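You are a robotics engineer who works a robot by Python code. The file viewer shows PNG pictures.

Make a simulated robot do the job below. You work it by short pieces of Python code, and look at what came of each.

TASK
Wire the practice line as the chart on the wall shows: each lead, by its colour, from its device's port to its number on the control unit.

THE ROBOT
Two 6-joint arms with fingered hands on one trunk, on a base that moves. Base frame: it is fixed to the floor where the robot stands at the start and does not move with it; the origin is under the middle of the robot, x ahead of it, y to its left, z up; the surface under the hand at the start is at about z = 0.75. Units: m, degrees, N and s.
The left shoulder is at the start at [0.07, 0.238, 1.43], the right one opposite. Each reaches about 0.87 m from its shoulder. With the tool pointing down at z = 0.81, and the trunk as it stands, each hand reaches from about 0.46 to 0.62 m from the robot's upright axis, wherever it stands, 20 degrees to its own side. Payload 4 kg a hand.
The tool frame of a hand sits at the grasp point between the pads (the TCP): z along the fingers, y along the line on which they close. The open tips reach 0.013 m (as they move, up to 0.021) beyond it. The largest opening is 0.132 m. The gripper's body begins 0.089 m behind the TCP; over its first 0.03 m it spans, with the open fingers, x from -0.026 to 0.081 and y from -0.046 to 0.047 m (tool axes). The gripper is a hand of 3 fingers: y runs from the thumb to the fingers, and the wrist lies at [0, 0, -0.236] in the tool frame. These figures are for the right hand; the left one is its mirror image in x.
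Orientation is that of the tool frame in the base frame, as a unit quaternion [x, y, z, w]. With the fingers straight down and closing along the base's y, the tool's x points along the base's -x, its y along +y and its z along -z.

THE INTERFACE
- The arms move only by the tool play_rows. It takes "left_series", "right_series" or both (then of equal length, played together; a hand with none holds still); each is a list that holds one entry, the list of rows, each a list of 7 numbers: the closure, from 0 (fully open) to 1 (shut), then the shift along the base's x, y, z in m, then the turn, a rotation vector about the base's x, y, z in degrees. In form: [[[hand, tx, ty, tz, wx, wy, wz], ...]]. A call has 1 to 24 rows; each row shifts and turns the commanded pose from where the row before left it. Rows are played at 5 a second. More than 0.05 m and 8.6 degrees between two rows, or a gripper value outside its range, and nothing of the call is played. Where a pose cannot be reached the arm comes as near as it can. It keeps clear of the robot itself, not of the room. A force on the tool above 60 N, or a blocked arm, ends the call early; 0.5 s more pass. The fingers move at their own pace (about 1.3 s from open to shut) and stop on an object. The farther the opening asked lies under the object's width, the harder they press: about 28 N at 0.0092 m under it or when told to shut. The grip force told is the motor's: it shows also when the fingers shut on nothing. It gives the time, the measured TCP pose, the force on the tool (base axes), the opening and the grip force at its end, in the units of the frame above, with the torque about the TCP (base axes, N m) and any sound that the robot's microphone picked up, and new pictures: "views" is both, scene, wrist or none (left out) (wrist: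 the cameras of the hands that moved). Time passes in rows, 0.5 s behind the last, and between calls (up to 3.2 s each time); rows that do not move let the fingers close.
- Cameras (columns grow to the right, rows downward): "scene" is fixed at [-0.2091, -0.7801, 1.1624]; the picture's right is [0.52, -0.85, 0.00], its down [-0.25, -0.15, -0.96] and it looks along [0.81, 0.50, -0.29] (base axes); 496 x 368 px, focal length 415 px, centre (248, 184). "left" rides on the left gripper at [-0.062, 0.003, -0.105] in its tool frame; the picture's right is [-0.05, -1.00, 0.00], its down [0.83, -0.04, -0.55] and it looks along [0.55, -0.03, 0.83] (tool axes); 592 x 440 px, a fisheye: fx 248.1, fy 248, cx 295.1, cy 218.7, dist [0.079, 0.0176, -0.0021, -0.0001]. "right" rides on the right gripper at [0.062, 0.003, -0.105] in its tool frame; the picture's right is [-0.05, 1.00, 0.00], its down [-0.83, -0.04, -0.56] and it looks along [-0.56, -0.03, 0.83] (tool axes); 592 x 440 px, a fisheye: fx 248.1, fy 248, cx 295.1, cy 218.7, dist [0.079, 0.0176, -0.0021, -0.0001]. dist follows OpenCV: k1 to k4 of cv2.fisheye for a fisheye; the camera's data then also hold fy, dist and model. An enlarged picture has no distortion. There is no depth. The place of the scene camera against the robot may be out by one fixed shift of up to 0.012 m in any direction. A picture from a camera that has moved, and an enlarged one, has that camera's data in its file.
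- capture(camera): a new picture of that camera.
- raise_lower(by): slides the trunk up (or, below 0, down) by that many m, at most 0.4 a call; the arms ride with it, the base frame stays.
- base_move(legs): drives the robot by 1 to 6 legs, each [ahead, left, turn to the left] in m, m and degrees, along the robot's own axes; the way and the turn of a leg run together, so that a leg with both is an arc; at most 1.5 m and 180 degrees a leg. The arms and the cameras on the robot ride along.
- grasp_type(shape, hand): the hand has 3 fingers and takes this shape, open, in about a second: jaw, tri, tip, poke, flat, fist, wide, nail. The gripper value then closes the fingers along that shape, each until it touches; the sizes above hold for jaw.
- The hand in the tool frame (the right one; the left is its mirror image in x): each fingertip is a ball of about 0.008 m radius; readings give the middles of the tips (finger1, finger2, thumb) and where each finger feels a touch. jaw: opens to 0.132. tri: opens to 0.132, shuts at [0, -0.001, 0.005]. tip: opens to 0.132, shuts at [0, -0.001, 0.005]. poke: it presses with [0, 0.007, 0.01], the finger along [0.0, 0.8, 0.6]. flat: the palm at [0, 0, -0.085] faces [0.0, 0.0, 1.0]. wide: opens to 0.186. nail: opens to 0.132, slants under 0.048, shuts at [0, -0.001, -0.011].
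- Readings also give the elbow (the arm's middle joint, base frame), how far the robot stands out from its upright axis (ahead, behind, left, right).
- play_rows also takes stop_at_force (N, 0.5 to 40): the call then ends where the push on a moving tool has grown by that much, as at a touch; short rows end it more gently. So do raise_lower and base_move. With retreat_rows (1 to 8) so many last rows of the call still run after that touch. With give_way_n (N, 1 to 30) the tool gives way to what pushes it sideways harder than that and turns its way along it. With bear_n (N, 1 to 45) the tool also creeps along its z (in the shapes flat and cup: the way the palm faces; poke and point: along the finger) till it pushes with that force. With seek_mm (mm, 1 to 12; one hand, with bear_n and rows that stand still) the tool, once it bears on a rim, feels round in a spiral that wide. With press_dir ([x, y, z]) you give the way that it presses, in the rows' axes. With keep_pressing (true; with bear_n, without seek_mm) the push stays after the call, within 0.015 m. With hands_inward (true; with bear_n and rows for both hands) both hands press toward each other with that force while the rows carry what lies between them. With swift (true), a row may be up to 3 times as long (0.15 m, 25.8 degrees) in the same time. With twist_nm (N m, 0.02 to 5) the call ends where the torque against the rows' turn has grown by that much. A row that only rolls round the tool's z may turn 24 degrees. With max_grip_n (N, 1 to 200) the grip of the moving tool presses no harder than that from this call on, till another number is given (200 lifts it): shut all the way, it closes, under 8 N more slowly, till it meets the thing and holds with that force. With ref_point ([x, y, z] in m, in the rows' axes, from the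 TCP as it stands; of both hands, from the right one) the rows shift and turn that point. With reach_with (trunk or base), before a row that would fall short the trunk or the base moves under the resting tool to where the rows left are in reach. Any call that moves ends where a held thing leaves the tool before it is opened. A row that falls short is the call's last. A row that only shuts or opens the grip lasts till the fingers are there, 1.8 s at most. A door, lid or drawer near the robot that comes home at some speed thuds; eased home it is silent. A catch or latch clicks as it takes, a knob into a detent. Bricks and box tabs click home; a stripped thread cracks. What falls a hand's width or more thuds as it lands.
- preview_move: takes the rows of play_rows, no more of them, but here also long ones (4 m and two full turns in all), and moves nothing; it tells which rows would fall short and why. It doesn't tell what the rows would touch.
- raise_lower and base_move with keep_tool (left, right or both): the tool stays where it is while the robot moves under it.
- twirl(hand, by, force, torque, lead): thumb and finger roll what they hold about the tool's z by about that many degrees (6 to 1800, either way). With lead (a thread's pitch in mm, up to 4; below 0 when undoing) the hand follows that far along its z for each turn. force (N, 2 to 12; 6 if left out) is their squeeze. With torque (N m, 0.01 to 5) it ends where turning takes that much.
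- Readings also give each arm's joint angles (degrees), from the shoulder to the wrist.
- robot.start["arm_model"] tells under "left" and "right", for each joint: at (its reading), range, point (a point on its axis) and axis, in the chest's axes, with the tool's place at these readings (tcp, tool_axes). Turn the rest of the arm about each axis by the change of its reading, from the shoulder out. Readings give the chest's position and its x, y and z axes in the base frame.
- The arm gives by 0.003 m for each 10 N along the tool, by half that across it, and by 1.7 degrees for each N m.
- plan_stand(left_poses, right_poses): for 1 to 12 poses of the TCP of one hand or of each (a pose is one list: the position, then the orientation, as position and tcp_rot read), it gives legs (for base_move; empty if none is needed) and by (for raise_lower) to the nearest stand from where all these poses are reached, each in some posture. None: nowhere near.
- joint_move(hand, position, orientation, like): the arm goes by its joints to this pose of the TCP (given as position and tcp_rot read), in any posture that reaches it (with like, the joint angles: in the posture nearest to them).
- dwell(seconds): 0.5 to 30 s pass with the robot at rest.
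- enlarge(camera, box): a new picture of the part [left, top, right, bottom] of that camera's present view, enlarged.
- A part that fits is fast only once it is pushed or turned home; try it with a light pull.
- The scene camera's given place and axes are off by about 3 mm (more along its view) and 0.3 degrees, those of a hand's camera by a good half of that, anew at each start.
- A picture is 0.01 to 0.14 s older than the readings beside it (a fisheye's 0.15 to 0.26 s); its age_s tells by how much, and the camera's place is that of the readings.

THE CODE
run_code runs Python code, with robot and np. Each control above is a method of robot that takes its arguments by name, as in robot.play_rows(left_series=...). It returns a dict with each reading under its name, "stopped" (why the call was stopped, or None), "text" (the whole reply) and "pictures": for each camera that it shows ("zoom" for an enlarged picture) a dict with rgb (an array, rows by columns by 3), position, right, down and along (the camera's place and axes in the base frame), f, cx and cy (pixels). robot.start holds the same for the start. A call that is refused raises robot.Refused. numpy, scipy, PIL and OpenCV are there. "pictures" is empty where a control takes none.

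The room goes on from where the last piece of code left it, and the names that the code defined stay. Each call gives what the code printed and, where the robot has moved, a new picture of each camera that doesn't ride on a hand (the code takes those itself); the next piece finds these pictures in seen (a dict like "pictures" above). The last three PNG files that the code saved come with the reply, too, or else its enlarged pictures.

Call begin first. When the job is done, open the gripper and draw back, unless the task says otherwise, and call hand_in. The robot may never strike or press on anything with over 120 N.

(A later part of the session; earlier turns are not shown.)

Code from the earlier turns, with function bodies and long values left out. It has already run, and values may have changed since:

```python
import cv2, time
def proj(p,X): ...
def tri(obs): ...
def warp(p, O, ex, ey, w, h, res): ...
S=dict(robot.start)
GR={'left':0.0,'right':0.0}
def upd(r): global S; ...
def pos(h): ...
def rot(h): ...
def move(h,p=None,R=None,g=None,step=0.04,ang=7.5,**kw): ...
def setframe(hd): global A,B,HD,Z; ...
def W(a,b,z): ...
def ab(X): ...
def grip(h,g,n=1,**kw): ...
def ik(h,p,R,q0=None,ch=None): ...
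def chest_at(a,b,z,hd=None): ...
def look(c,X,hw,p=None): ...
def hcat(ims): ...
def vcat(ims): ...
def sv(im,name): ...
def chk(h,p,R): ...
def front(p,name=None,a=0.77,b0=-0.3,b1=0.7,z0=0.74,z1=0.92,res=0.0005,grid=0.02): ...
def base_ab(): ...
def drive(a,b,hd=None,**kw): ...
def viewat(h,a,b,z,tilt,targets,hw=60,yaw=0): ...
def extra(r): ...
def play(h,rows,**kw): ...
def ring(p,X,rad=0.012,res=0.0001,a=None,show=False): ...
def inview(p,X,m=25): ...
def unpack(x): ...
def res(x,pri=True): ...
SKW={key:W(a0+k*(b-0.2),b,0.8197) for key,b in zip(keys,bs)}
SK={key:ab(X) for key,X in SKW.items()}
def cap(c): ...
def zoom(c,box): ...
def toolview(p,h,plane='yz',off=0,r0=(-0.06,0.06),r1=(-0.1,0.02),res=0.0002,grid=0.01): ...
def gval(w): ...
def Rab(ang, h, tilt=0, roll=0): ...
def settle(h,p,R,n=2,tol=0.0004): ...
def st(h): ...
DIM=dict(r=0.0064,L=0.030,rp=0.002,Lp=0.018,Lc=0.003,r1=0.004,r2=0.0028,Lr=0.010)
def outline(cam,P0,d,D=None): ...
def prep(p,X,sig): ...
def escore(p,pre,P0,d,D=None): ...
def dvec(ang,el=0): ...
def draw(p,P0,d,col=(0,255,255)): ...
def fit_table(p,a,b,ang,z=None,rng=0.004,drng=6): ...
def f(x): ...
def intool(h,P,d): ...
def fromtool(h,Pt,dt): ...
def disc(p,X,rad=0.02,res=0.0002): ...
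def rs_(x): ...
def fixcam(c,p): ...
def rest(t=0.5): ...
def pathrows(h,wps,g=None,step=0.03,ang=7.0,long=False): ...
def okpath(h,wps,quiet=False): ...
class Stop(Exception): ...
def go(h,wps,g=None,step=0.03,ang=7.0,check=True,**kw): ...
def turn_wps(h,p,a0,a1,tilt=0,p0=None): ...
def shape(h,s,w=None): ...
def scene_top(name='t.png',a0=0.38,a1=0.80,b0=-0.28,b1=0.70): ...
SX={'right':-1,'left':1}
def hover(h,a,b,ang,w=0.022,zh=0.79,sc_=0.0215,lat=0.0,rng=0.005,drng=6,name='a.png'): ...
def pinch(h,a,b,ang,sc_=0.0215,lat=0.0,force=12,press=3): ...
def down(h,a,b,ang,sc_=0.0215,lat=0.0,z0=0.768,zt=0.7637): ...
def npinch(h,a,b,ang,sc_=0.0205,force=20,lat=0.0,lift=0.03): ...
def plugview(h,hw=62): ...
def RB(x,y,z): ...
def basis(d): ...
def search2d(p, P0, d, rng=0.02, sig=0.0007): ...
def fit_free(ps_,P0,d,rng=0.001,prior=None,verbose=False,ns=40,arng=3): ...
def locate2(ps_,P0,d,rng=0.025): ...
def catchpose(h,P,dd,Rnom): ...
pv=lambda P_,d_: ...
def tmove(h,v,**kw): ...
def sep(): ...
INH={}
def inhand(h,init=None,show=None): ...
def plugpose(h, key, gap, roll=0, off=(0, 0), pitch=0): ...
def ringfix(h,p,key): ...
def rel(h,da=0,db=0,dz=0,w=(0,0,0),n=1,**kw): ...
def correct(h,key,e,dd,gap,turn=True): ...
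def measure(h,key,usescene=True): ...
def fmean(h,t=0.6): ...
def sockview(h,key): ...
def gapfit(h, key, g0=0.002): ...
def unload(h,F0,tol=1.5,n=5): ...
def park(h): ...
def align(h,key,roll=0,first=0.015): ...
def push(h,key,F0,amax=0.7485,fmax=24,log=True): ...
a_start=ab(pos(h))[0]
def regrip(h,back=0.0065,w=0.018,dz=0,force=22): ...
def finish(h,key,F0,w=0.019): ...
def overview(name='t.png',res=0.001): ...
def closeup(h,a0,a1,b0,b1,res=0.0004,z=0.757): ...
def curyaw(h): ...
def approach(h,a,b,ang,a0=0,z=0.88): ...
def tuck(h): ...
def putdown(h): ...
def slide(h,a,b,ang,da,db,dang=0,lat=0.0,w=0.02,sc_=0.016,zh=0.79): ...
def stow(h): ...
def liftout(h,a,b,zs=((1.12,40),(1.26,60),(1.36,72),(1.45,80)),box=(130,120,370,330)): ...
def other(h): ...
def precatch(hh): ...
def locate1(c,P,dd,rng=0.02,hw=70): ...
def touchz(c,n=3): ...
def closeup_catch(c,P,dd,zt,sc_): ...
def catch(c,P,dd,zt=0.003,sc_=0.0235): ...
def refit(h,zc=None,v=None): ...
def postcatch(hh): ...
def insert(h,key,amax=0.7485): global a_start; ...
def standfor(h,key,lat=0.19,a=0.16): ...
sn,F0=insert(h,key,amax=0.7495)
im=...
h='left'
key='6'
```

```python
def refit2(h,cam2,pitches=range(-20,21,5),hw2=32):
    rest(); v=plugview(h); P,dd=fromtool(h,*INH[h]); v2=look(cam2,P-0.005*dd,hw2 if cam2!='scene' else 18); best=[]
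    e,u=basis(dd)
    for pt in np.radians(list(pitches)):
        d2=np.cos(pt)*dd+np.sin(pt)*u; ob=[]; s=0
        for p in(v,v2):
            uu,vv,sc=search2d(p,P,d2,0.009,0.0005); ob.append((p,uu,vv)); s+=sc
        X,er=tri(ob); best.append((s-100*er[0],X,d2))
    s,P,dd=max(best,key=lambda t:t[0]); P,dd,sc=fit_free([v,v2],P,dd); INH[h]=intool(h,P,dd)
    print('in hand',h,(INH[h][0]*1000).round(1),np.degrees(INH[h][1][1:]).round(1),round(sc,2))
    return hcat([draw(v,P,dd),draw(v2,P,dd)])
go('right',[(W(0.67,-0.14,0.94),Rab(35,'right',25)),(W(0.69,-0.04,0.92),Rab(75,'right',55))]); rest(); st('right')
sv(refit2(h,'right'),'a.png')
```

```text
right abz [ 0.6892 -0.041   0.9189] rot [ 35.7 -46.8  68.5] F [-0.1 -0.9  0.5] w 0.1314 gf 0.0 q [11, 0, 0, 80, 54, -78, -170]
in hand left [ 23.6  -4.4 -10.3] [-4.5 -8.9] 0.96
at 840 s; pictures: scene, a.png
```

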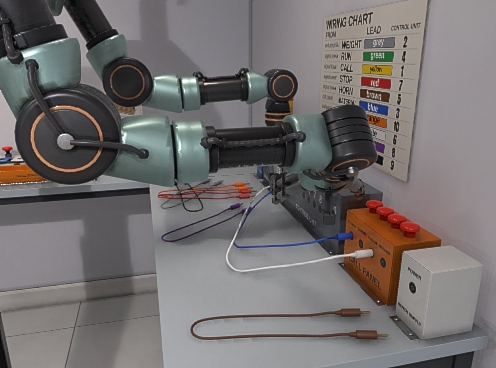

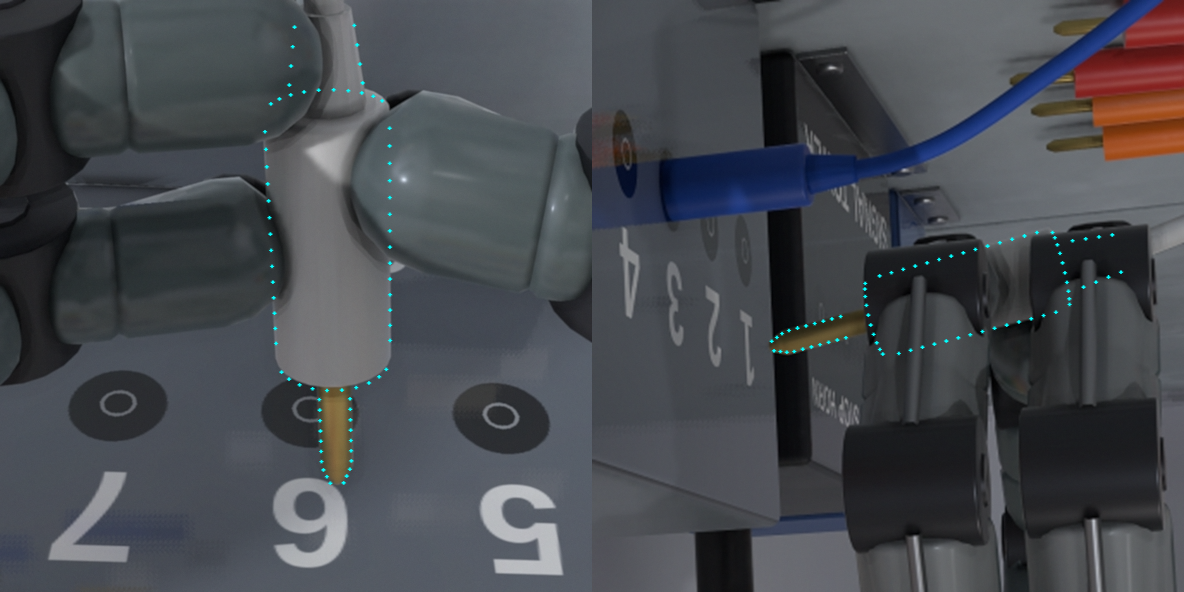

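```python
def reseat(h,a,b,force=20):
    go(h,[(W(a,b,0.80),Rab(0,h)),(W(a,b,0.757),Rab(0,h))],step=0.015)
    r=upd(robot.play_rows(**{h+'_series':[[[GR[h],0,0,-0.0015,0,0,0]]*10]},stop_at_force=3.0)); st(h)
    r=upd(robot.play_rows(**{h+'_series':[[[1.0,0,0,0,0,0,0]]*8]},max_grip_n=5,bear_n=6)); extra(r); st(h)
    r=upd(robot.play_rows(**{h+'_series':[[[1.0,0,0,0,0,0,0]]*4]},max_grip_n=force,bear_n=5)); extra(r); st(h)
    play(h,[[1,0,0,0.006,0,0,0]]*6)
reseat(h,0.665,0.19)
go(h,[(W(0.685,SK[key][1],0.85),Rab(0,h))])
INH[h]=(np.array([0.023,-0.003,-0.009]),np.array([0.998,-0.06,0]))
sv(refit2(h,'right',pitches=range(-10,11,4)),'a.png'); st(h)
```

```text
left abz [0.664  0.1911 0.7497] rot [-0.   0.1  0.3] F [ 0.1  0.1 -0.4] w 0.0042 gf 14.7 q [20, -6, 0, 54, -6, -74, -86]
left abz [0.6641 0.1912 0.7492] rot [ 0.  -0.1  0.3] F [0.8 0.2 6.2] w 0.005 gf 4.4 q [20, -6, 0, 54, -6, -74, -86]
left abz [0.6646 0.191  0.7482] rot [ 0.  -0.1  0.3] F [0.4 0.3 6.7] w 0.0042 gf 20.1 q [20, -6, 0, 53, -6, -74, -86]
in hand left [ 24.4  -1.6 -11.2] [-4.  -6.9] 0.98
left abz [0.6826 0.1947 0.8494] rot [-0.1 -0.   0.3] F [0.1 0.6 0.7] w 0.0032 gf 20.1 q [20, -7, 0, 73, -6, -93, -88]
at 851 s; pictures: scene, a.png
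```

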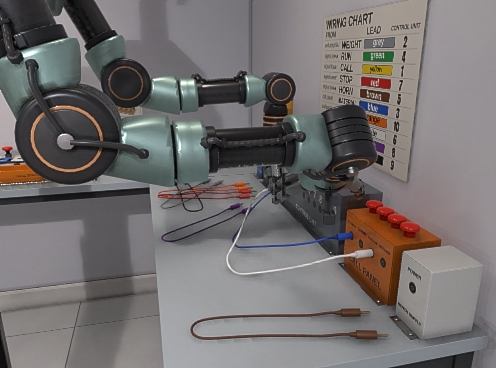

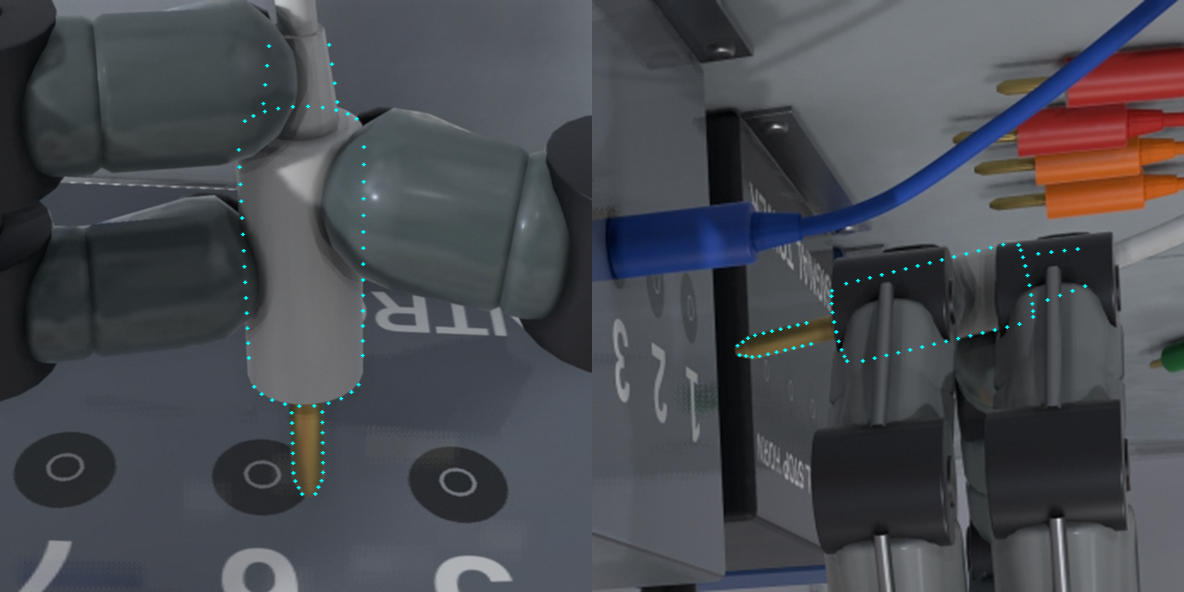

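```python
CAM2={'cam':'scene'}
def measure(h,key):
    rest(); P,dd=fromtool(h,*INH[h]); c2=CAM2['cam']
    v=look(h,(P+SKW[key])/2-0.014*dd,66); v,sc=ringfix(h,v,key); sh=v.get('shift',np.zeros(3)); P=P+sh
    if c2=='scene': zs=look('scene',P+0.005*dd,16); sc2=1
    else: zs=look(c2,P+0.008*dd,28); zs,sc2=ringfix(c2,zs,key)
    P,dd,s=fit_free([v,zs],P,dd,rng=0.0015,arng=1.5); tip=P+DIM['Lp']*dd; e=ab(tip-SKW[key]); INH[h]=intool(h,P-sh,dd)
    print('tip-socket',(e*1000).round(1),'dir',np.degrees(ab(dd)[1:]).round(1),'sc %.2f ring %.2f %.2f'%(s,sc,sc2),'inhand',(INH[h][0]*1000).round(1))
    ims=[]
    for p in(v,zs):
        im=draw(p,P,dd); u=proj(p,SKW[key]); cv2.drawMarker(im,(int(u[0]),int(u[1])),(255,255,0),cv2.MARKER_CROSS,10,1); ims.append(im)
    return e,dd,hcat(ims)
def correct(h,key,e,dd,gap,turn=True):
    w=np.degrees(np.cross(dd,A)) if turn else np.zeros(3)
    Pt,dt=INH[h]; arm=rot(h).apply(Pt+DIM['Lp']*dt); dtip=ab(np.cross(np.radians(w),arm))
    d=np.array([-gap,0,0])-e
    if np.linalg.norm(d[1:])<0.002: d[1:]*=0.7
    d=d-dtip
    rel(h,*d,w=w,n=max(1,int(np.linalg.norm(d)/0.006)))
def align(h,key,roll=0,first=0.015):
    G,Rg=plugpose(h,key,first,roll); go(h,[(G,Rg)],step=0.01)
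    e,dd,im=measure(h,key)
    for gap in(0.004,0.0025,0.0025,0.0025,0.0025,0.0025):
        correct(h,key,e,dd,gap,turn=np.degrees(np.linalg.norm(np.cross(dd,A)))>0.8); e,dd,im=measure(h,key)
        if gap<0.003 and np.hypot(e[1],e[2])<0.0007: break
    return e,im
CAM2['cam']='right'
e,im=align(h,key); st(h)
sv(im,'a.png')
```

```text
tip-socket [-13.9   0.2  -0.5] dir [-0.5 -0. ] sc 0.95 ring 0.91 0.86 inhand [ 24.9  -3.3 -10.6]
tip-socket [-4.2 -0.1 -0. ] dir [-0.1 -0.5] sc 0.93 ring 0.89 0.84 inhand [ 24.8  -0.3 -11. ]
tip-socket [-3.5 -0.1 -0.4] dir [-0.  -0.5] sc 0.93 ring 0.84 0.79 inhand [ 24.5  -0.8 -10.5]
left abz [0.7225 0.1931 0.8122] rot [ 0.3  6.9 -4.4] F [-0.5  0.4 -0.1] w 0.0032 gf 19.7 q [39, -5, 0, 36, -4, -81, -90]
at 856 s; pictures: scene, a.png
```

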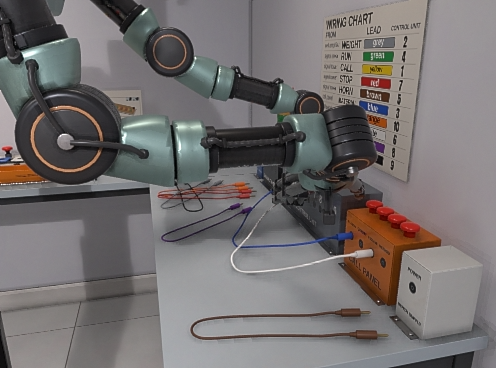

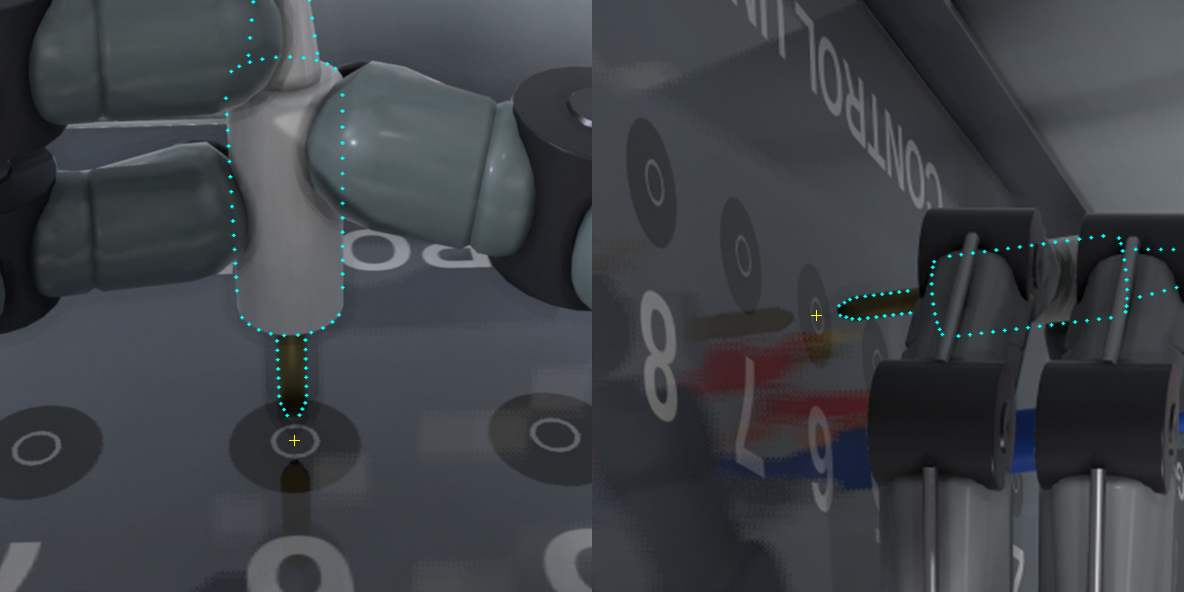

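```python
def gapof(h,key):
    v=look(h,SKW[key]-0.018*A,66); v,sc=ringfix(h,v,key) if False else (v,0)
    return v
def upright(h,key,gap,roll=0,force=22,w=0.019):
    nail=S[h+'_shape']=='nail'; R=Rab(0,h,0,roll)
    G=SKW[key]-gap*A-R.apply([SX[h]*0.0238,-0.001,-0.0108 if nail else 0.0042])
    grip(h,gval(w),2); move(h,G,R,step=0.004,ang=2.5); rest(); settle(h,G,R,n=2,tol=0.0008)
    grip(h,1.0,1,max_grip_n=5); print('touch z',touchz(h,2)); grip(h,1.0,2,max_grip_n=force); rest(); st(h)
def stage1(h,key,e,depth=0.011):
    global a_start
    F0=fmean(h,1); a_start=ab(pos(h))[0]
    sn=push(h,key,F0,amax=a_start-e[0]+depth-0.0008,fmax=9)
    gap=DIM['Lp']-(ab(pos(h))[0]-a_start+e[0]); print('gap about',round(gap,4)); return F0,gap
F0,gap=stage1(h,key,e)
im0=look('right',SKW[key]-0.015*A,28)['rgb']
if gap<0.009:
    upright(h,key,gap)
    a_start=0; sn=push(h,key,F0,amax=0.7495)
    if sn: finish(h,key,F0)
sv(hcat([im0,look('right',SKW[key]-0.015*A,28)['rgb']]),'a.png')
```

```text
a 726.6 F [-0. -0.  0.]; a 729.2 F [0. 1. 1.]; a 731.0 F [-2. -1.  0.]; a 733.8 F [-5.  0.  1.]; a 737.3 F [-4.  0.  1.];
snapped False
gap about 0.007
touch z -0.010599999999999998
left abz [0.7394 0.1925 0.8088] rot [-0.2 -0.1  0. ] F [ 0.1 -1.4 -1.3] w 0.0058 gf 22.3 q [35, -5, 0, 42, -4, -77, -86]
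 a 739.0 F [-4. -2.  1.]; a 741.5 F [-10.  -1.   2.]; a 741.6 F [-10.  -1.   2.]; a 740.9 F [-16.  -1.   2.]; a 741.3 F [-18.   0.   2.]; a 742.3 F [-21.   1.   5.]; a 743.8 F [-22.   1.   4.];  >> heard: snap
 a 748.1 F [-17.   0.   2.];
snapped True
unloaded [-7.  -0.8 -1.9] [0.7464 0.1946 0.8095]
pull: moved -0.1 mm, F [ 4.5  1.8 -3.7]
at 894 s; pictures: scene, a.png
```

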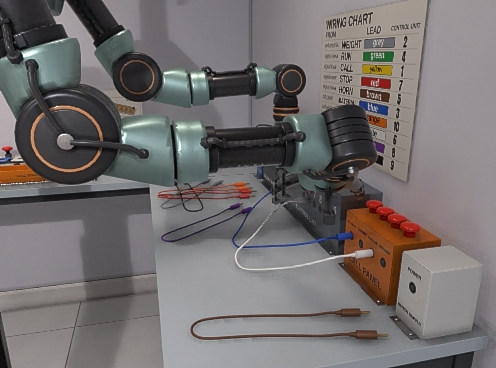

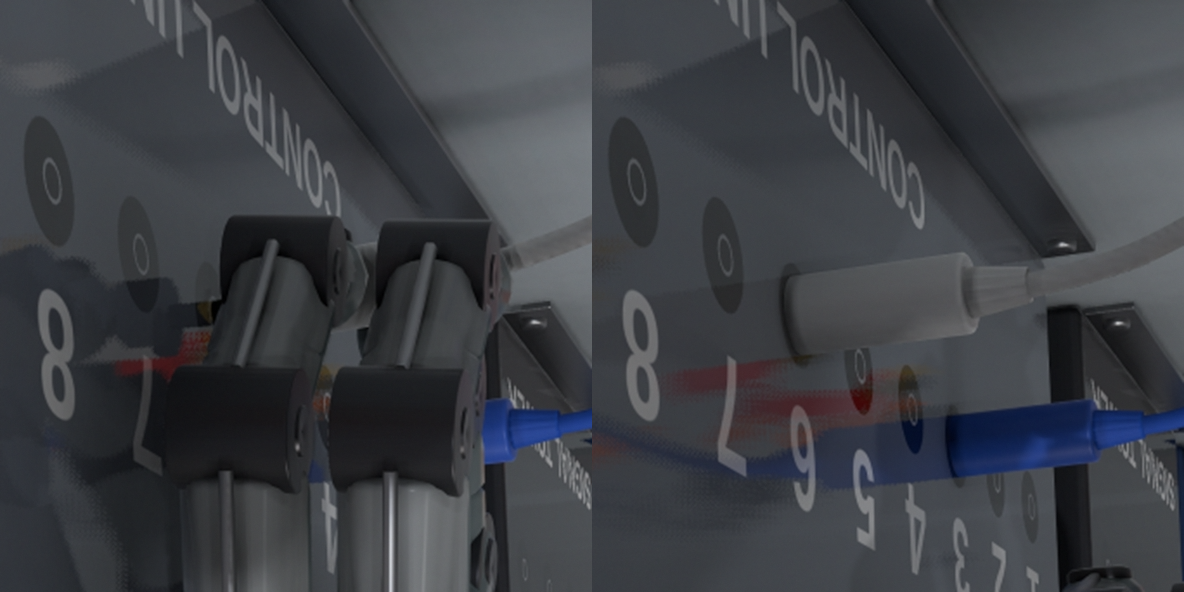

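```python
def home():
    for h_ in('left','right'):
        s=1 if h_=='left' else -1
        go(h_,[(RB(0.52,0.25*s,0.95),Rab(0,h_,10))])
go('right',[(W(0.67,-0.14,0.96),Rab(35,'right',25))]); home()
h='left'
drive(0.12,0.13)
shape(h,'jaw',0.021)
go(h,[(W(0.62,0.355,0.86),Rab(33,h))])
a_,b_,an=slide(h,0.632,0.362,33,-0.018,0.018,0,w=0.021)
shape(h,'nail',0.025)
a_,b_,an,im=hover(h,a_,b_,an,w=0.025,zh=0.778,rng=0.007,drng=12,name=None)
sv(hcat([im,cap(h)['rgb']]),'a.png')
import os; os.remove('s.png')
```

```text
base [  0.1222   0.1333 -44.    ] None
fit 0.6346 0.3639 34.2 1.64
left abz [0.6211 0.3532 0.7659] rot [-0.2 -0.1 34. ] F [0.1 0.5 0. ] w 0.0212 gf 0.0 q [18, -2, 0, 61, -2, -78, -55]
xy err mm [-0.5 -1.3]
left abz [0.6021 0.3727 0.7664] rot [ 0.  -0.1 34.5] F [-0.4  0.   0.2] w 0.0092 gf 3.3 q [14, 0, 0, 67, 0, -80, -56]
fit 0.6157 0.3801 35.4 1.64
at 925 s; pictures: scene, a.png
```

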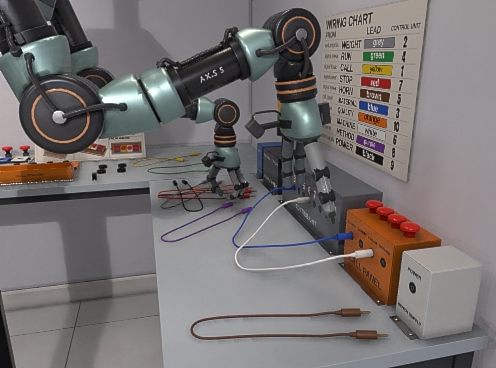

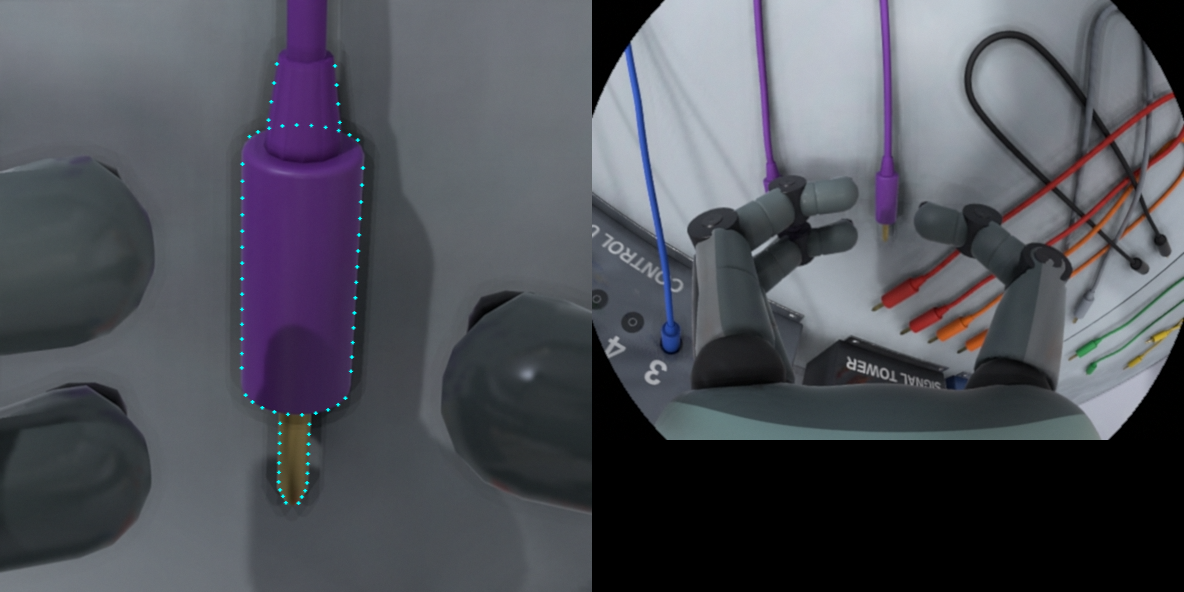

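```python
npinch(h,a_,b_,an,sc_=0.0175,force=18)
go(h,[(W(0.59,0.36,0.85),Rab(25,h,8)),(W(0.59,0.35,0.96),Rab(5,h,22))],step=0.015,stop_at_force=4)
drive(-0.01,0.09,keep_tool='left',stop_at_force=5)
liftout(h,0.56,0.33,zs=((1.15,48),(1.45,80)))
drive(0.03,0.03)
P=precatch('left')
P,dd,im=locate1('right',P,-Z,0.025,75); print(ab(P-pos('left')))
sv(im,'a.png')
```

```text
left abz [0.601  0.371  0.7468] rot [ 0.2 -0.2 35.2] F [-0.4 -0.3 -0.5] w 0.025 gf 0.1 q [14, 0, 0, 62, 0, -76, -55]
xy err mm [-0.6  1.4]
left abz [0.6004 0.3717 0.7467] rot [ 0.2 -0.2 35.2] F [ 0.7 -0.6  1.7] w 0.0098 gf 4.8 q [14, 0, 0, 62, 0, -76, -55]
left abz [0.599  0.3723 0.7754] rot [ 0.2 -0.2 35.2] F [ 0.1 -0.1 -0.1] w 0.0071 gf 18.2 q [13, 0, 0, 70, 0, -82, -55]
[[-0.0124, 0.0113, -0.0109], [0.0114, 0.01, -0.0109], [-0.0001, -0.0126, -0.012]] [[-0.0104, 0.0053, -0.0096], [0.0106, 0.0047, -0.0101], [0.0001, -0.0071, -0.0116]]
base [ -0.0128   0.0873 -44.4   ] None
left abz [0.5615 0.3295 1.4515] rot [  0.1 -79.9   0. ] F [ 0.3 -0.4 -0.8] w 0.0043 gf 18.4 q [43, 1, 0, 137, 1, -101, -89]
base [  0.0312   0.0344 -44.5   ] None
hanging: tool mm [-20.1  -4.9  69.4] dir [-0.1 -0.2] sc 1.73
[-0.0114 -0.0008 -0.5457]
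at 989 s; pictures: scene, a.png
```

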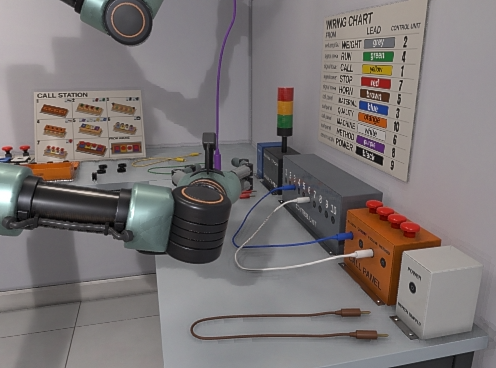

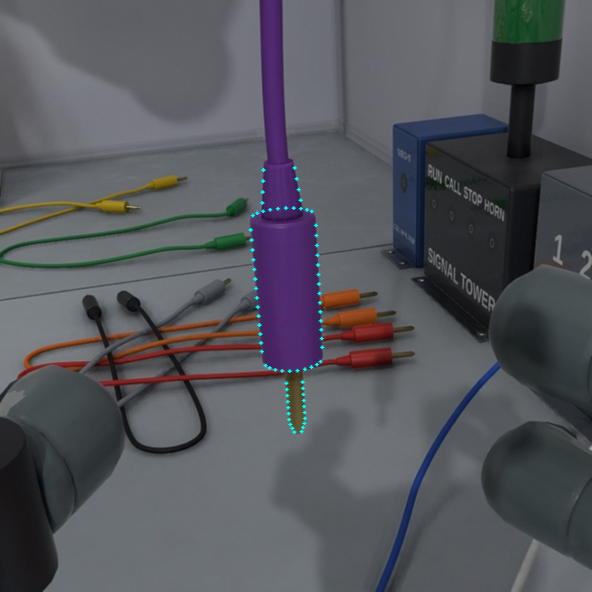

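```python
im0=catch('right',P,dd,zt=0.002,sc_=0.0175)
postcatch('left')
h='right'; key='METHOD'; CAM2['cam']='scene'
standfor(h,key)
im1=hcat([refit('left'),refit('right')])
e,im=align(h,key); st(h)
def small(im,f=0.6): return cv2.resize(im,None,fx=f,fy=f,interpolation=cv2.INTER_AREA)
sv(vcat([small(im1),im]),'a.png')
```

```text
hanging: tool mm [-16.    0.1  24.6] dir [-0.2 -0.6] sc 1.75
hanging: tool mm [-18.4  -0.9   5.1] dir [-0.2 -0.6] sc 1.78
hanging: tool mm [-17.1  -0.2   2.8] dir [-0.2 -0.6] sc 1.74
touch z 0.0034222222222222223 seen z 0.0028
right abz [0.5196 0.0313 0.9713] rot [ 79.9  61.7 -80.2] F [-0.2 -0.5 -1.1] w 0.0086 gf 22.0 q [5, -1, 0, 72, 92, -76, -13]
touch z 0.0023666666666666667
in hand [-17.2  -1.2   0.1] [-0.8 -1.4] 1.57
sep 0.404
base [  0.1579   0.0546 -44.2   ] None
in hand left [22.7 -2.4 -3.7] [-1.  -2.5] 1.16 zc -0.0021
in hand right [-17.8  -1.4  -0. ] [-1.7 -0.8] 1.54 zc 0.0005
tip-socket [-15.1   0.2   0.4] dir [0.4 0.4] sc 1.29 ring 0.94 1.00 inhand [-17.4  -0.3   0. ]
tip-socket [-4.9  0.9  0.9] dir [0.2 0.5] sc 1.35 ring 0.90 1.00 inhand [-16.9   0.5   1.1]
tip-socket [-3.   0.9  0.4] dir [0.1 0.6] sc 1.36 ring 0.85 1.00 inhand [-17.8  -0.9  -0. ]
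tip-socket [-2.1  0.3  0.3] dir [0.2 0.5] sc 1.36 ring 0.69 1.00 inhand [-16.8  -1.8  -1. ]
right abz [ 0.7327 -0.1384  0.8193] rot [-0.   0.7  1.3] F [-0.2 -1.1  0.4] w 0.0086 gf 21.8 q [33, -5, 0, 47, -4, -81, -88]
at 1025 s; pictures: scene, a.png
```

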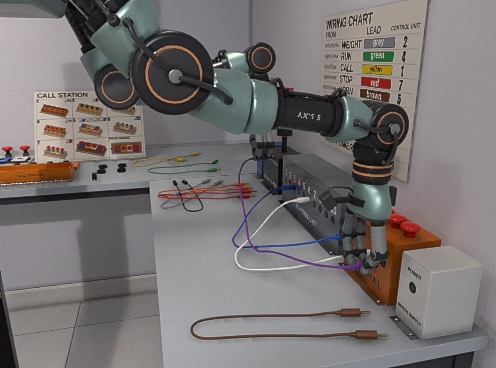

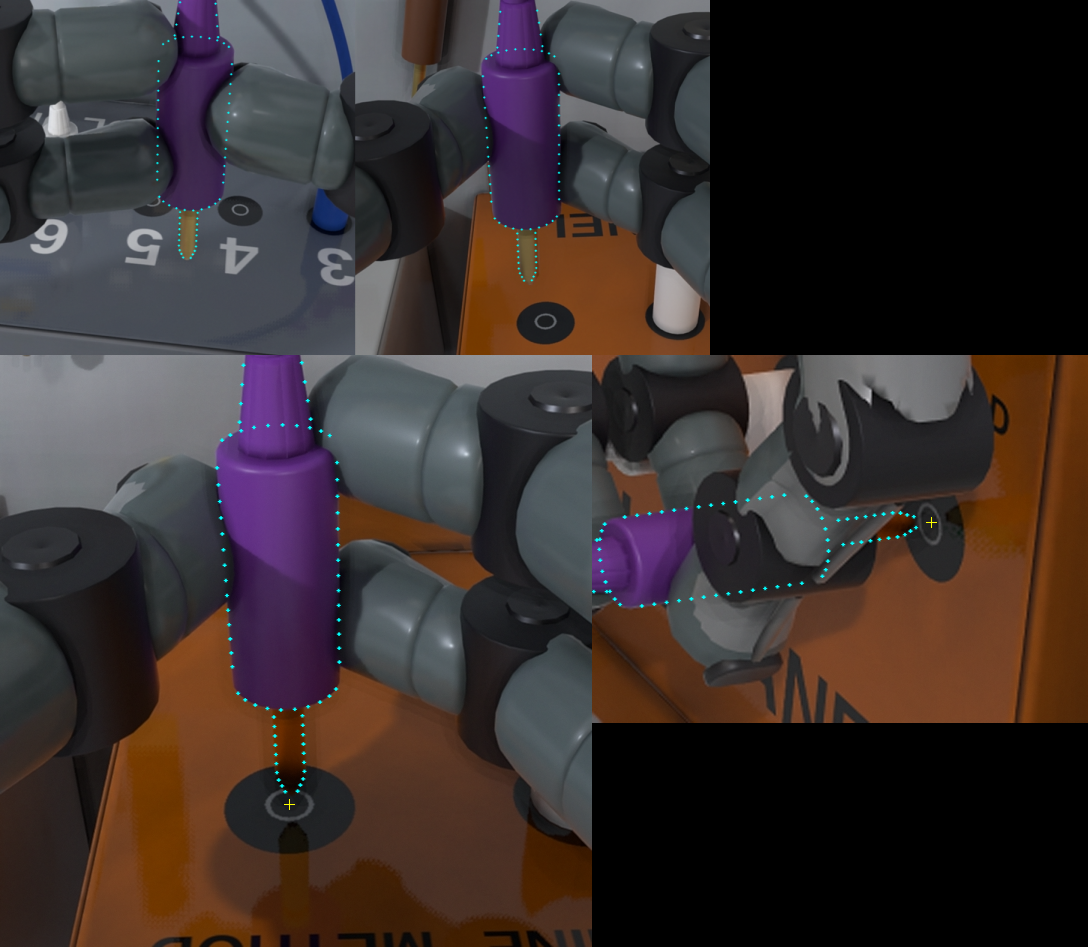

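```python
def seat(h,key,e,roll=0,w=0.018):
    global a_start
    F0,gap=stage1(h,key,e)
    if gap>0.0095: sv(sockview(h,key),'a.png'); raise Stop('not entered')
    upright(h,key,gap,roll,w=w)
    a_start=0; sn=push(h,key,F0,amax=0.7505,fmax=27)
    if not sn: sv(sockview(h,key),'a.png'); raise Stop('no snap')
    return finish(h,key,F0,w=w)
def sidecam(c):
    # free hand as side camera, on the robot's own axes
    s=1 if c=='left' else -1
    go(c,[(RB(0.50,0.20*s,0.95),Rab(0,c,10))],g=0)
    go(c,[(RB(0.51,0.16*s,0.95),Rab(-35*s,c,25)),(RB(0.53,0.055*s,0.92),Rab(-70*s,c,55))]); CAM2['cam']=c
im0=seat(h,key,e)
go('right',[(RB(0.50,-0.22,0.95),Rab(0,'right',10))],g=0)
h='left'; key='8'
standfor(h,key); sidecam('right')
im1=refit2(h,'right',pitches=range(-10,11,4))
e,im=align(h,key); st(h)
sv(vcat([small(im0),im]),'a.png')
```

```text
a 736.3 F [ 0. -1.  2.]; a 738.6 F [-1. -3.  3.]; a 741.1 F [-4. -2.  2.]; a 742.5 F [-7. -1.  2.]; a 745.2 F [-4.  0.  1.];
snapped False
gap about 0.008
touch z 0.004533333333333333
right abz [ 0.7385 -0.1366  0.8247] rot [-0.   0.1 -0.3] F [ 0.3 -0.6  0. ] w 0.0079 gf 21.9 q [34, -5, 0, 47, -4, -81, -86]
 a 739.7 F [-3.  1.  0.]; a 740.1 F [-5.  1.  0.]; a 741.6 F [-11.   0.   2.]; a 742.6 F [-12.   1.   2.]; a 743.7 F [-15.   0.   2.];  >> heard: snap
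 a 746.8 F [-11.  -1.   0.];
snapped True
unloaded [-3.1  0.3 -1.3] [ 0.7467 -0.1365  0.8243]
pull: moved -0.8 mm, F [ 4.4 -1.5 -0.1]
base [  0.1613  -0.0708 -43.9   ] None
in hand left [19.9 -1.9 -5.9] [-1.  -0.6] 1.04
tip-socket [-17.6  -0.4   0.6] dir [ 0.  -0.4] sc 0.94 ring 0.95 0.93 inhand [19.   0.1 -5. ]
tip-socket [-3.7 -0.  -0.4] dir [-0.1 -0.2] sc 0.94 ring 0.85 0.89 inhand [20.  -0.8 -7.7]
ring weak 0.5728752017021179
tip-socket [-1.5  0.2  0.2] dir [ 0.1 -0.3] sc 0.87 ring 0.57 0.76 inhand [21.1 -1.4 -5.9]
left abz [0.7288 0.1245 0.8143] rot [-0.   0.6 -0.8] F [ 0.1 -0.4  0.3] w 0.0042 gf 17.5 q [32, -5, 0, 47, -4, -80, -88]
at 1075 s; pictures: scene, a.png
```

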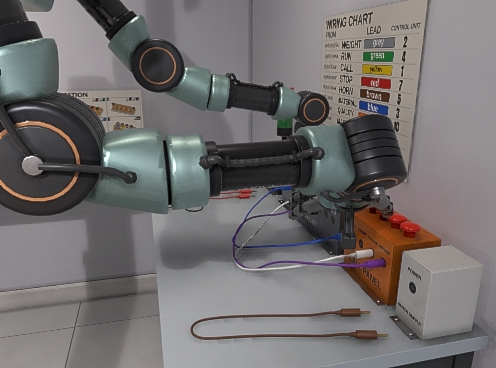

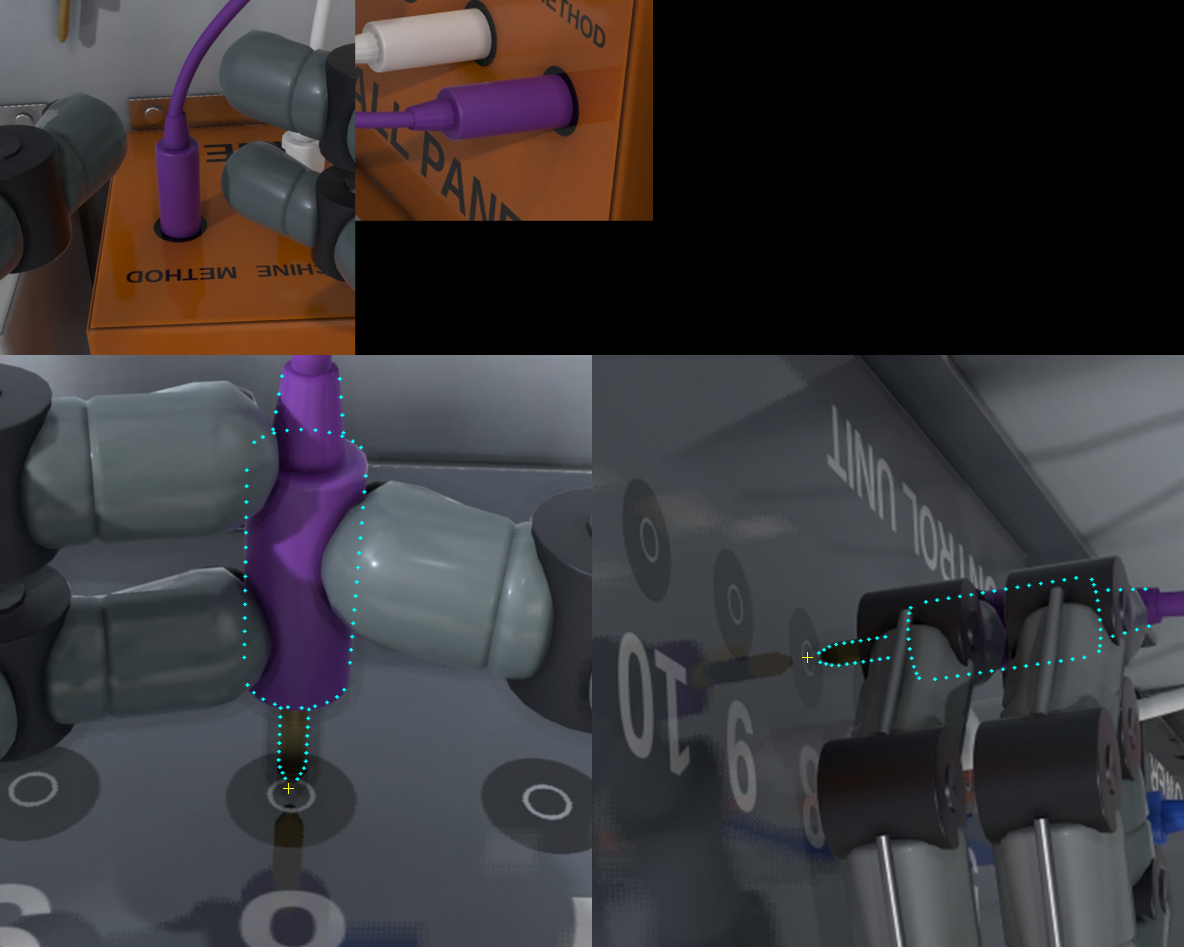

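```python
e[0]=-0.0022
im0=seat(h,key,e,w=0.02)
im1=look('right',SKW[key]-0.015*A,28)['rgb']
def unside(c):
    s=1 if c=='left' else -1
    go(c,[(RB(0.51,0.17*s,0.96),Rab(-35*s,c,25)),(RB(0.52,0.25*s,0.95),Rab(0,c,10))]); CAM2['cam']='scene'
unside('right'); home()
drive(0.08,0.25)
shape('left','jaw'); grip('left',0)
go('left',[(W(0.58,0.50,0.95),Rab(0,'left',-10))]); rest()
sv(hcat([small(im1),closeup('left',0.40,0.74,0.33,0.69,res=0.00045)]),'a.png')
```

```text
a 733.5 F [ 1. -1. -0.]; a 734.8 F [ 0. -1. -1.]; a 739.1 F [-2. -2. -0.]; a 738.1 F [-2. -1. -1.]; a 742.6 F [-2. -1. -2.];
snapped False
gap about 0.0066
touch z -0.011750000000000002
left abz [0.7388 0.1251 0.8077] rot [-0.3 -0.1  0.2] F [-0.6 -0.6  0.1] w 0.0073 gf 21.6 q [35, -4, 0, 42, -3, -77, -87]
 a 739.7 F [-2. -1. -2.]; a 740.5 F [-4. -2.  1.]; a 741.9 F [-9. -1.  0.]; a 742.5 F [-12.  -1.   2.]; a 743.9 F [-14.  -0.   2.]; a 747.9 F [-10.  -0.   0.];
snapped True
unloaded [-3.3 -1.  -0.7] [0.7477 0.1251 0.8076]
pull: moved -0.6 mm, F [ 3.8  1.1 -2.1]
base [  0.0791   0.2453 -45.2   ] None
PREVIEW 1 left hand would fall short: row 1 (row 1: joint 5 at its end (1 is at the shoulder); short by 0.008 m and 6.0 degrees; the last pose is in reach with the trunk moved by 0.05 m; with reach_with the robot looks for a place from which the rows are in reach)
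Traceback (most recent call last):
  File "code90", line 11, in <module>
    go('left',[(W(0.58,0.50,0.95),Rab(0,'left',-10))]); rest()
    ~~^^^^^^^^^^^^^^^^^^^^^^^^^^^^^^^^^^^^^^^^^^^^^^^^
  File "code30", line 33, in go
    if check and not okpath(h,wps): raise Stop('path not reachable')
                                    ^^^^^^^^^^^^^^^^^^^^^^^^^^^^^^^^
Stop: path not reachable
at 1120 s; pictures: scene, 1501_zoom.png, 1503_zoom.png, 1505_zoom.png
```

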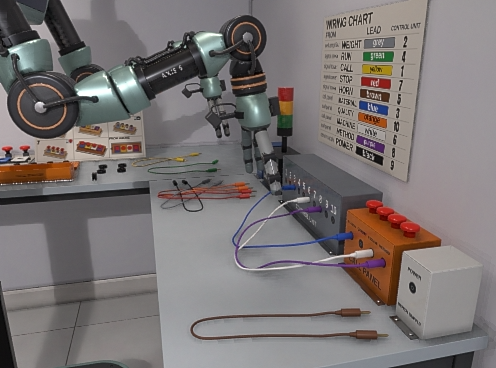

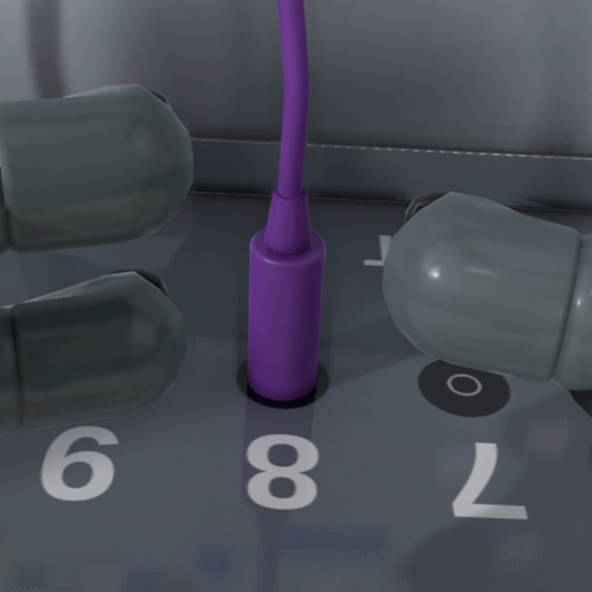

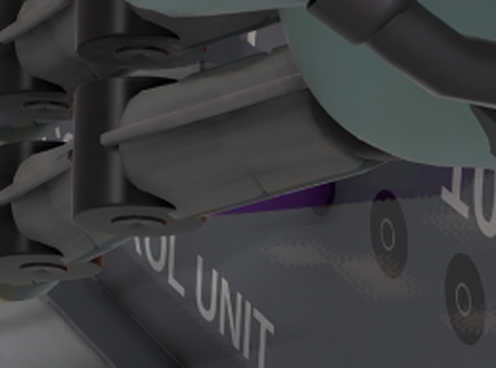

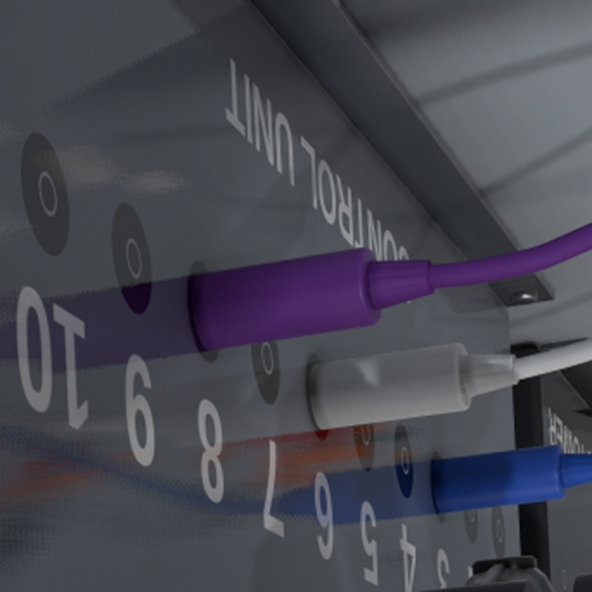

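```python
go('left',[(W(0.59,0.50,0.95),Rab(0,'left',0))]); rest()
sv(closeup('left',0.40,0.74,0.33,0.69,res=0.00045),'a.png')
```

```text
at 1122 s; pictures: scene, a.png
```

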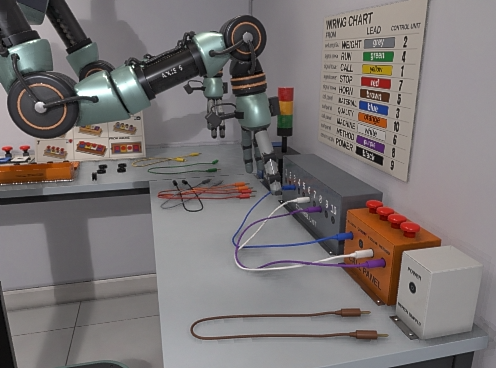

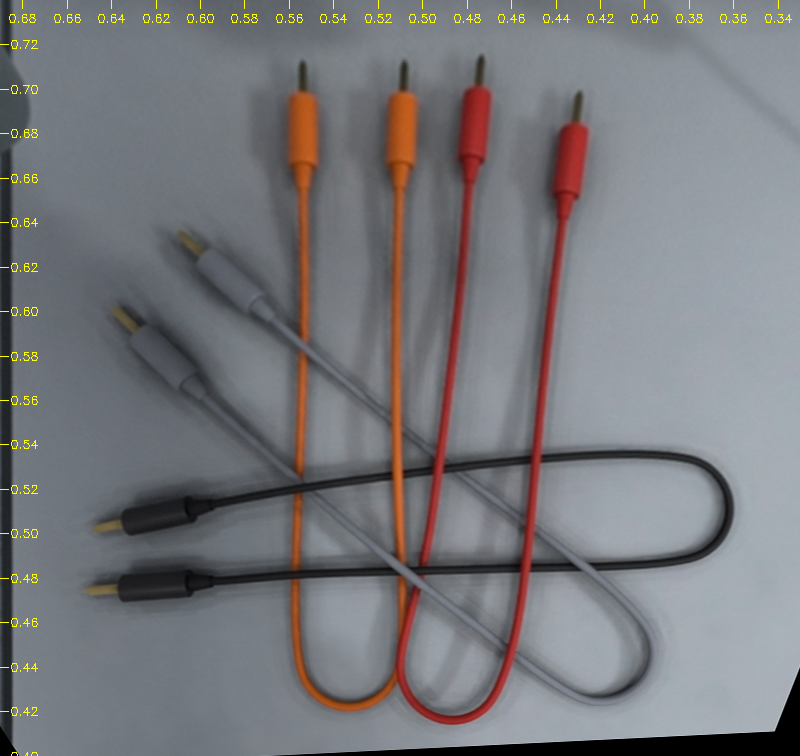

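```python
go('right',[(W(0.55,-0.02,0.90),Rab(-15,'right',0))]); rest()
ps=cap('scene'); zs=look('scene',pos('right')+[0,0,0.14],110,ps)
im1=toolview(zs,'right','xz',0,(-0.09,0.11),(-0.31,0.02),res=0.0005,grid=0.02)
zt=look('scene',W(0.82,0.51,0.95),50)
imt=warp(zt,W(0.72,0.51,1.10),A,-Z,0.18,0.33,0.0005).copy()
for x in np.arange(0.72,0.9,0.02):
    j=int(round((x-0.72)/0.0005)); cv2.line(imt,(j,0),(j,8),(255,255,0),1); cv2.putText(imt,'%.2f'%x,(j-12,22),0,0.35,(255,255,0),1)
for x in np.arange(0.78,1.1,0.02):
    i=int(round((1.1-x)/0.0005)); cv2.putText(imt,'%.2f'%x,(0,i+4),0,0.35,(255,255,0),1)
zl=look('left',W(0.82,0.51,0.95),90)
sv(hcat([im1,imt,front(zl,None,0.82,0.43,0.60,0.80,1.10)]),'a.png')
```

```text
at 1124 s; pictures: scene, a.png
```

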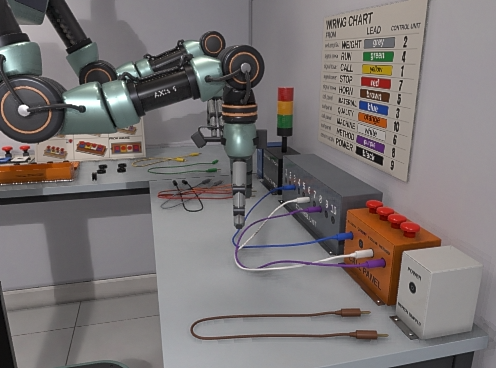

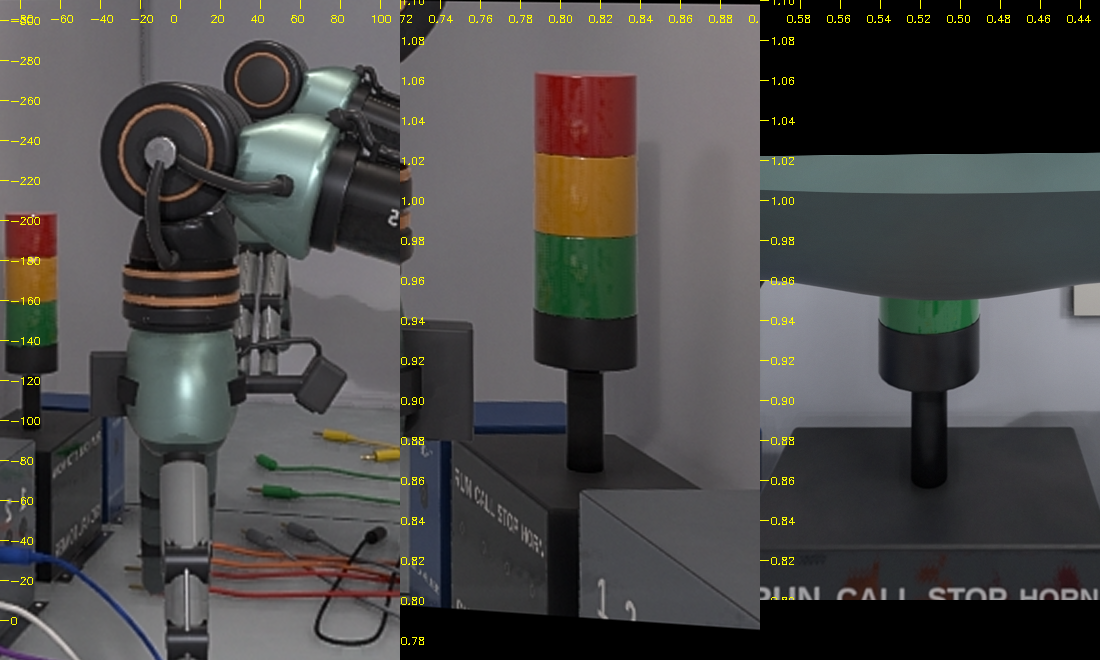

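```python
h='left'
go('right',[(RB(0.52,-0.25,0.95),Rab(0,'right',10))])
drive(0.16,0.19)
shape(h,'jaw',0.021)
go(h,[(W(0.665,0.433,0.86),Rab(-7,h))])
a_,b_,an=slide(h,0.683,0.4315,-7,-0.005,-0.025,-3,w=0.021); os.remove('s.png')
shape(h,'nail',0.025)
a_,b_,an,im=hover(h,a_,b_,an,w=0.025,zh=0.778,rng=0.007,drng=12,name=None)
sv(small(hcat([im,cap(h)['rgb']])),'a.png')
```

```text
base [  0.162    0.1922 -44.3   ] None
fit 0.6812 0.4328 -7.7 1.94
left abz [0.6643 0.4347 0.7645] rot [-0.1 -0.3 -7.9] F [-0.1 -0.1  1.2] w 0.0208 gf 0.1 q [18, 0, 0, 61, 1, -78, -98]
xy err mm [-1.   0.1]
left abz [0.6578 0.4082 0.7648] rot [  0.    0.3 -10.4] F [0.4 0.1 0. ] w 0.0089 gf 3.2 q [17, -3, 0, 62, -2, -79, -100]
fit 0.6758 0.405 -11.8 1.97
at 1150 s; pictures: scene, a.png
```

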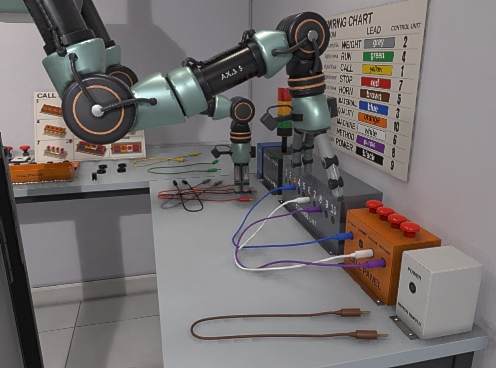

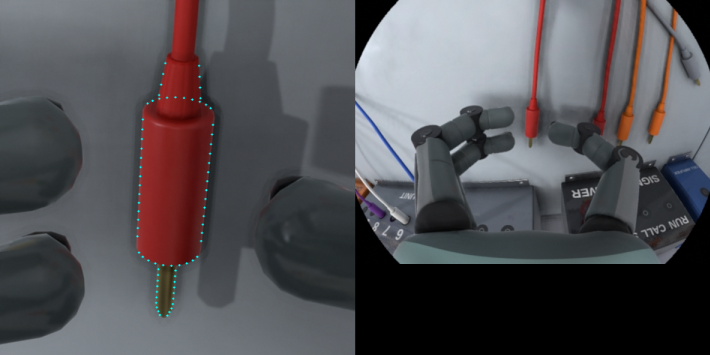

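```python
npinch(h,a_,b_,an,sc_=0.0175,force=18)
go(h,[(W(0.645,0.42,0.85),Rab(-5,h,8)),(W(0.64,0.43,0.93),Rab(0,h,20))],step=0.015,stop_at_force=4)
drive(0.0,0.21,keep_tool='left',stop_at_force=5)
go('right',[(RB(0.45,-0.30,0.80),Rab(0,'right',0))]) if False else None
BOX=(140,130,290,235)
sv(liftout(h,0.56,0.46,zs=((1.05,35),(1.15,48),(1.23,58)),box=BOX),'a.png')
```

```text
left abz [0.6573 0.4088 0.7473] rot [  0.3  -0.4 -11.6] F [0.1 0.2 2.2] w 0.0246 gf 0.1 q [18, -3, 0, 58, -3, -75, -100]
xy err mm [-1.4  0.6]
left abz [0.6566 0.4094 0.7468] rot [  0.3  -0.4 -11.6] F [-0.9 -0.3  2.5] w 0.0086 gf 4.7 q [18, -3, 0, 58, -3, -75, -100]
left abz [0.6572 0.4094 0.7752] rot [  0.2  -0.3 -11.6] F [-0.7 -1.1 -0.9] w 0.0062 gf 18.0 q [16, -3, 0, 66, -3, -81, -101]
[[-0.0119, 0.0101, -0.0115], [0.0127, 0.0102, -0.0113], [0.0002, -0.0127, -0.0133]] [[-0.0101, 0.0056, -0.0108], [0.0108, 0.0039, -0.0111], [-0.0001, -0.0072, -0.0117]]
base [ -0.0018   0.2103 -43.9   ] None
left abz [0.5619 0.4621 1.2302] rot [  0.4 -58.   -0.1] F [-0.3  1.  -0.5] w 0.0063 gf 12.5 q [17, 5, 0, 136, 4, -94, -87]
at 1189 s; pictures: scene, a.png
```

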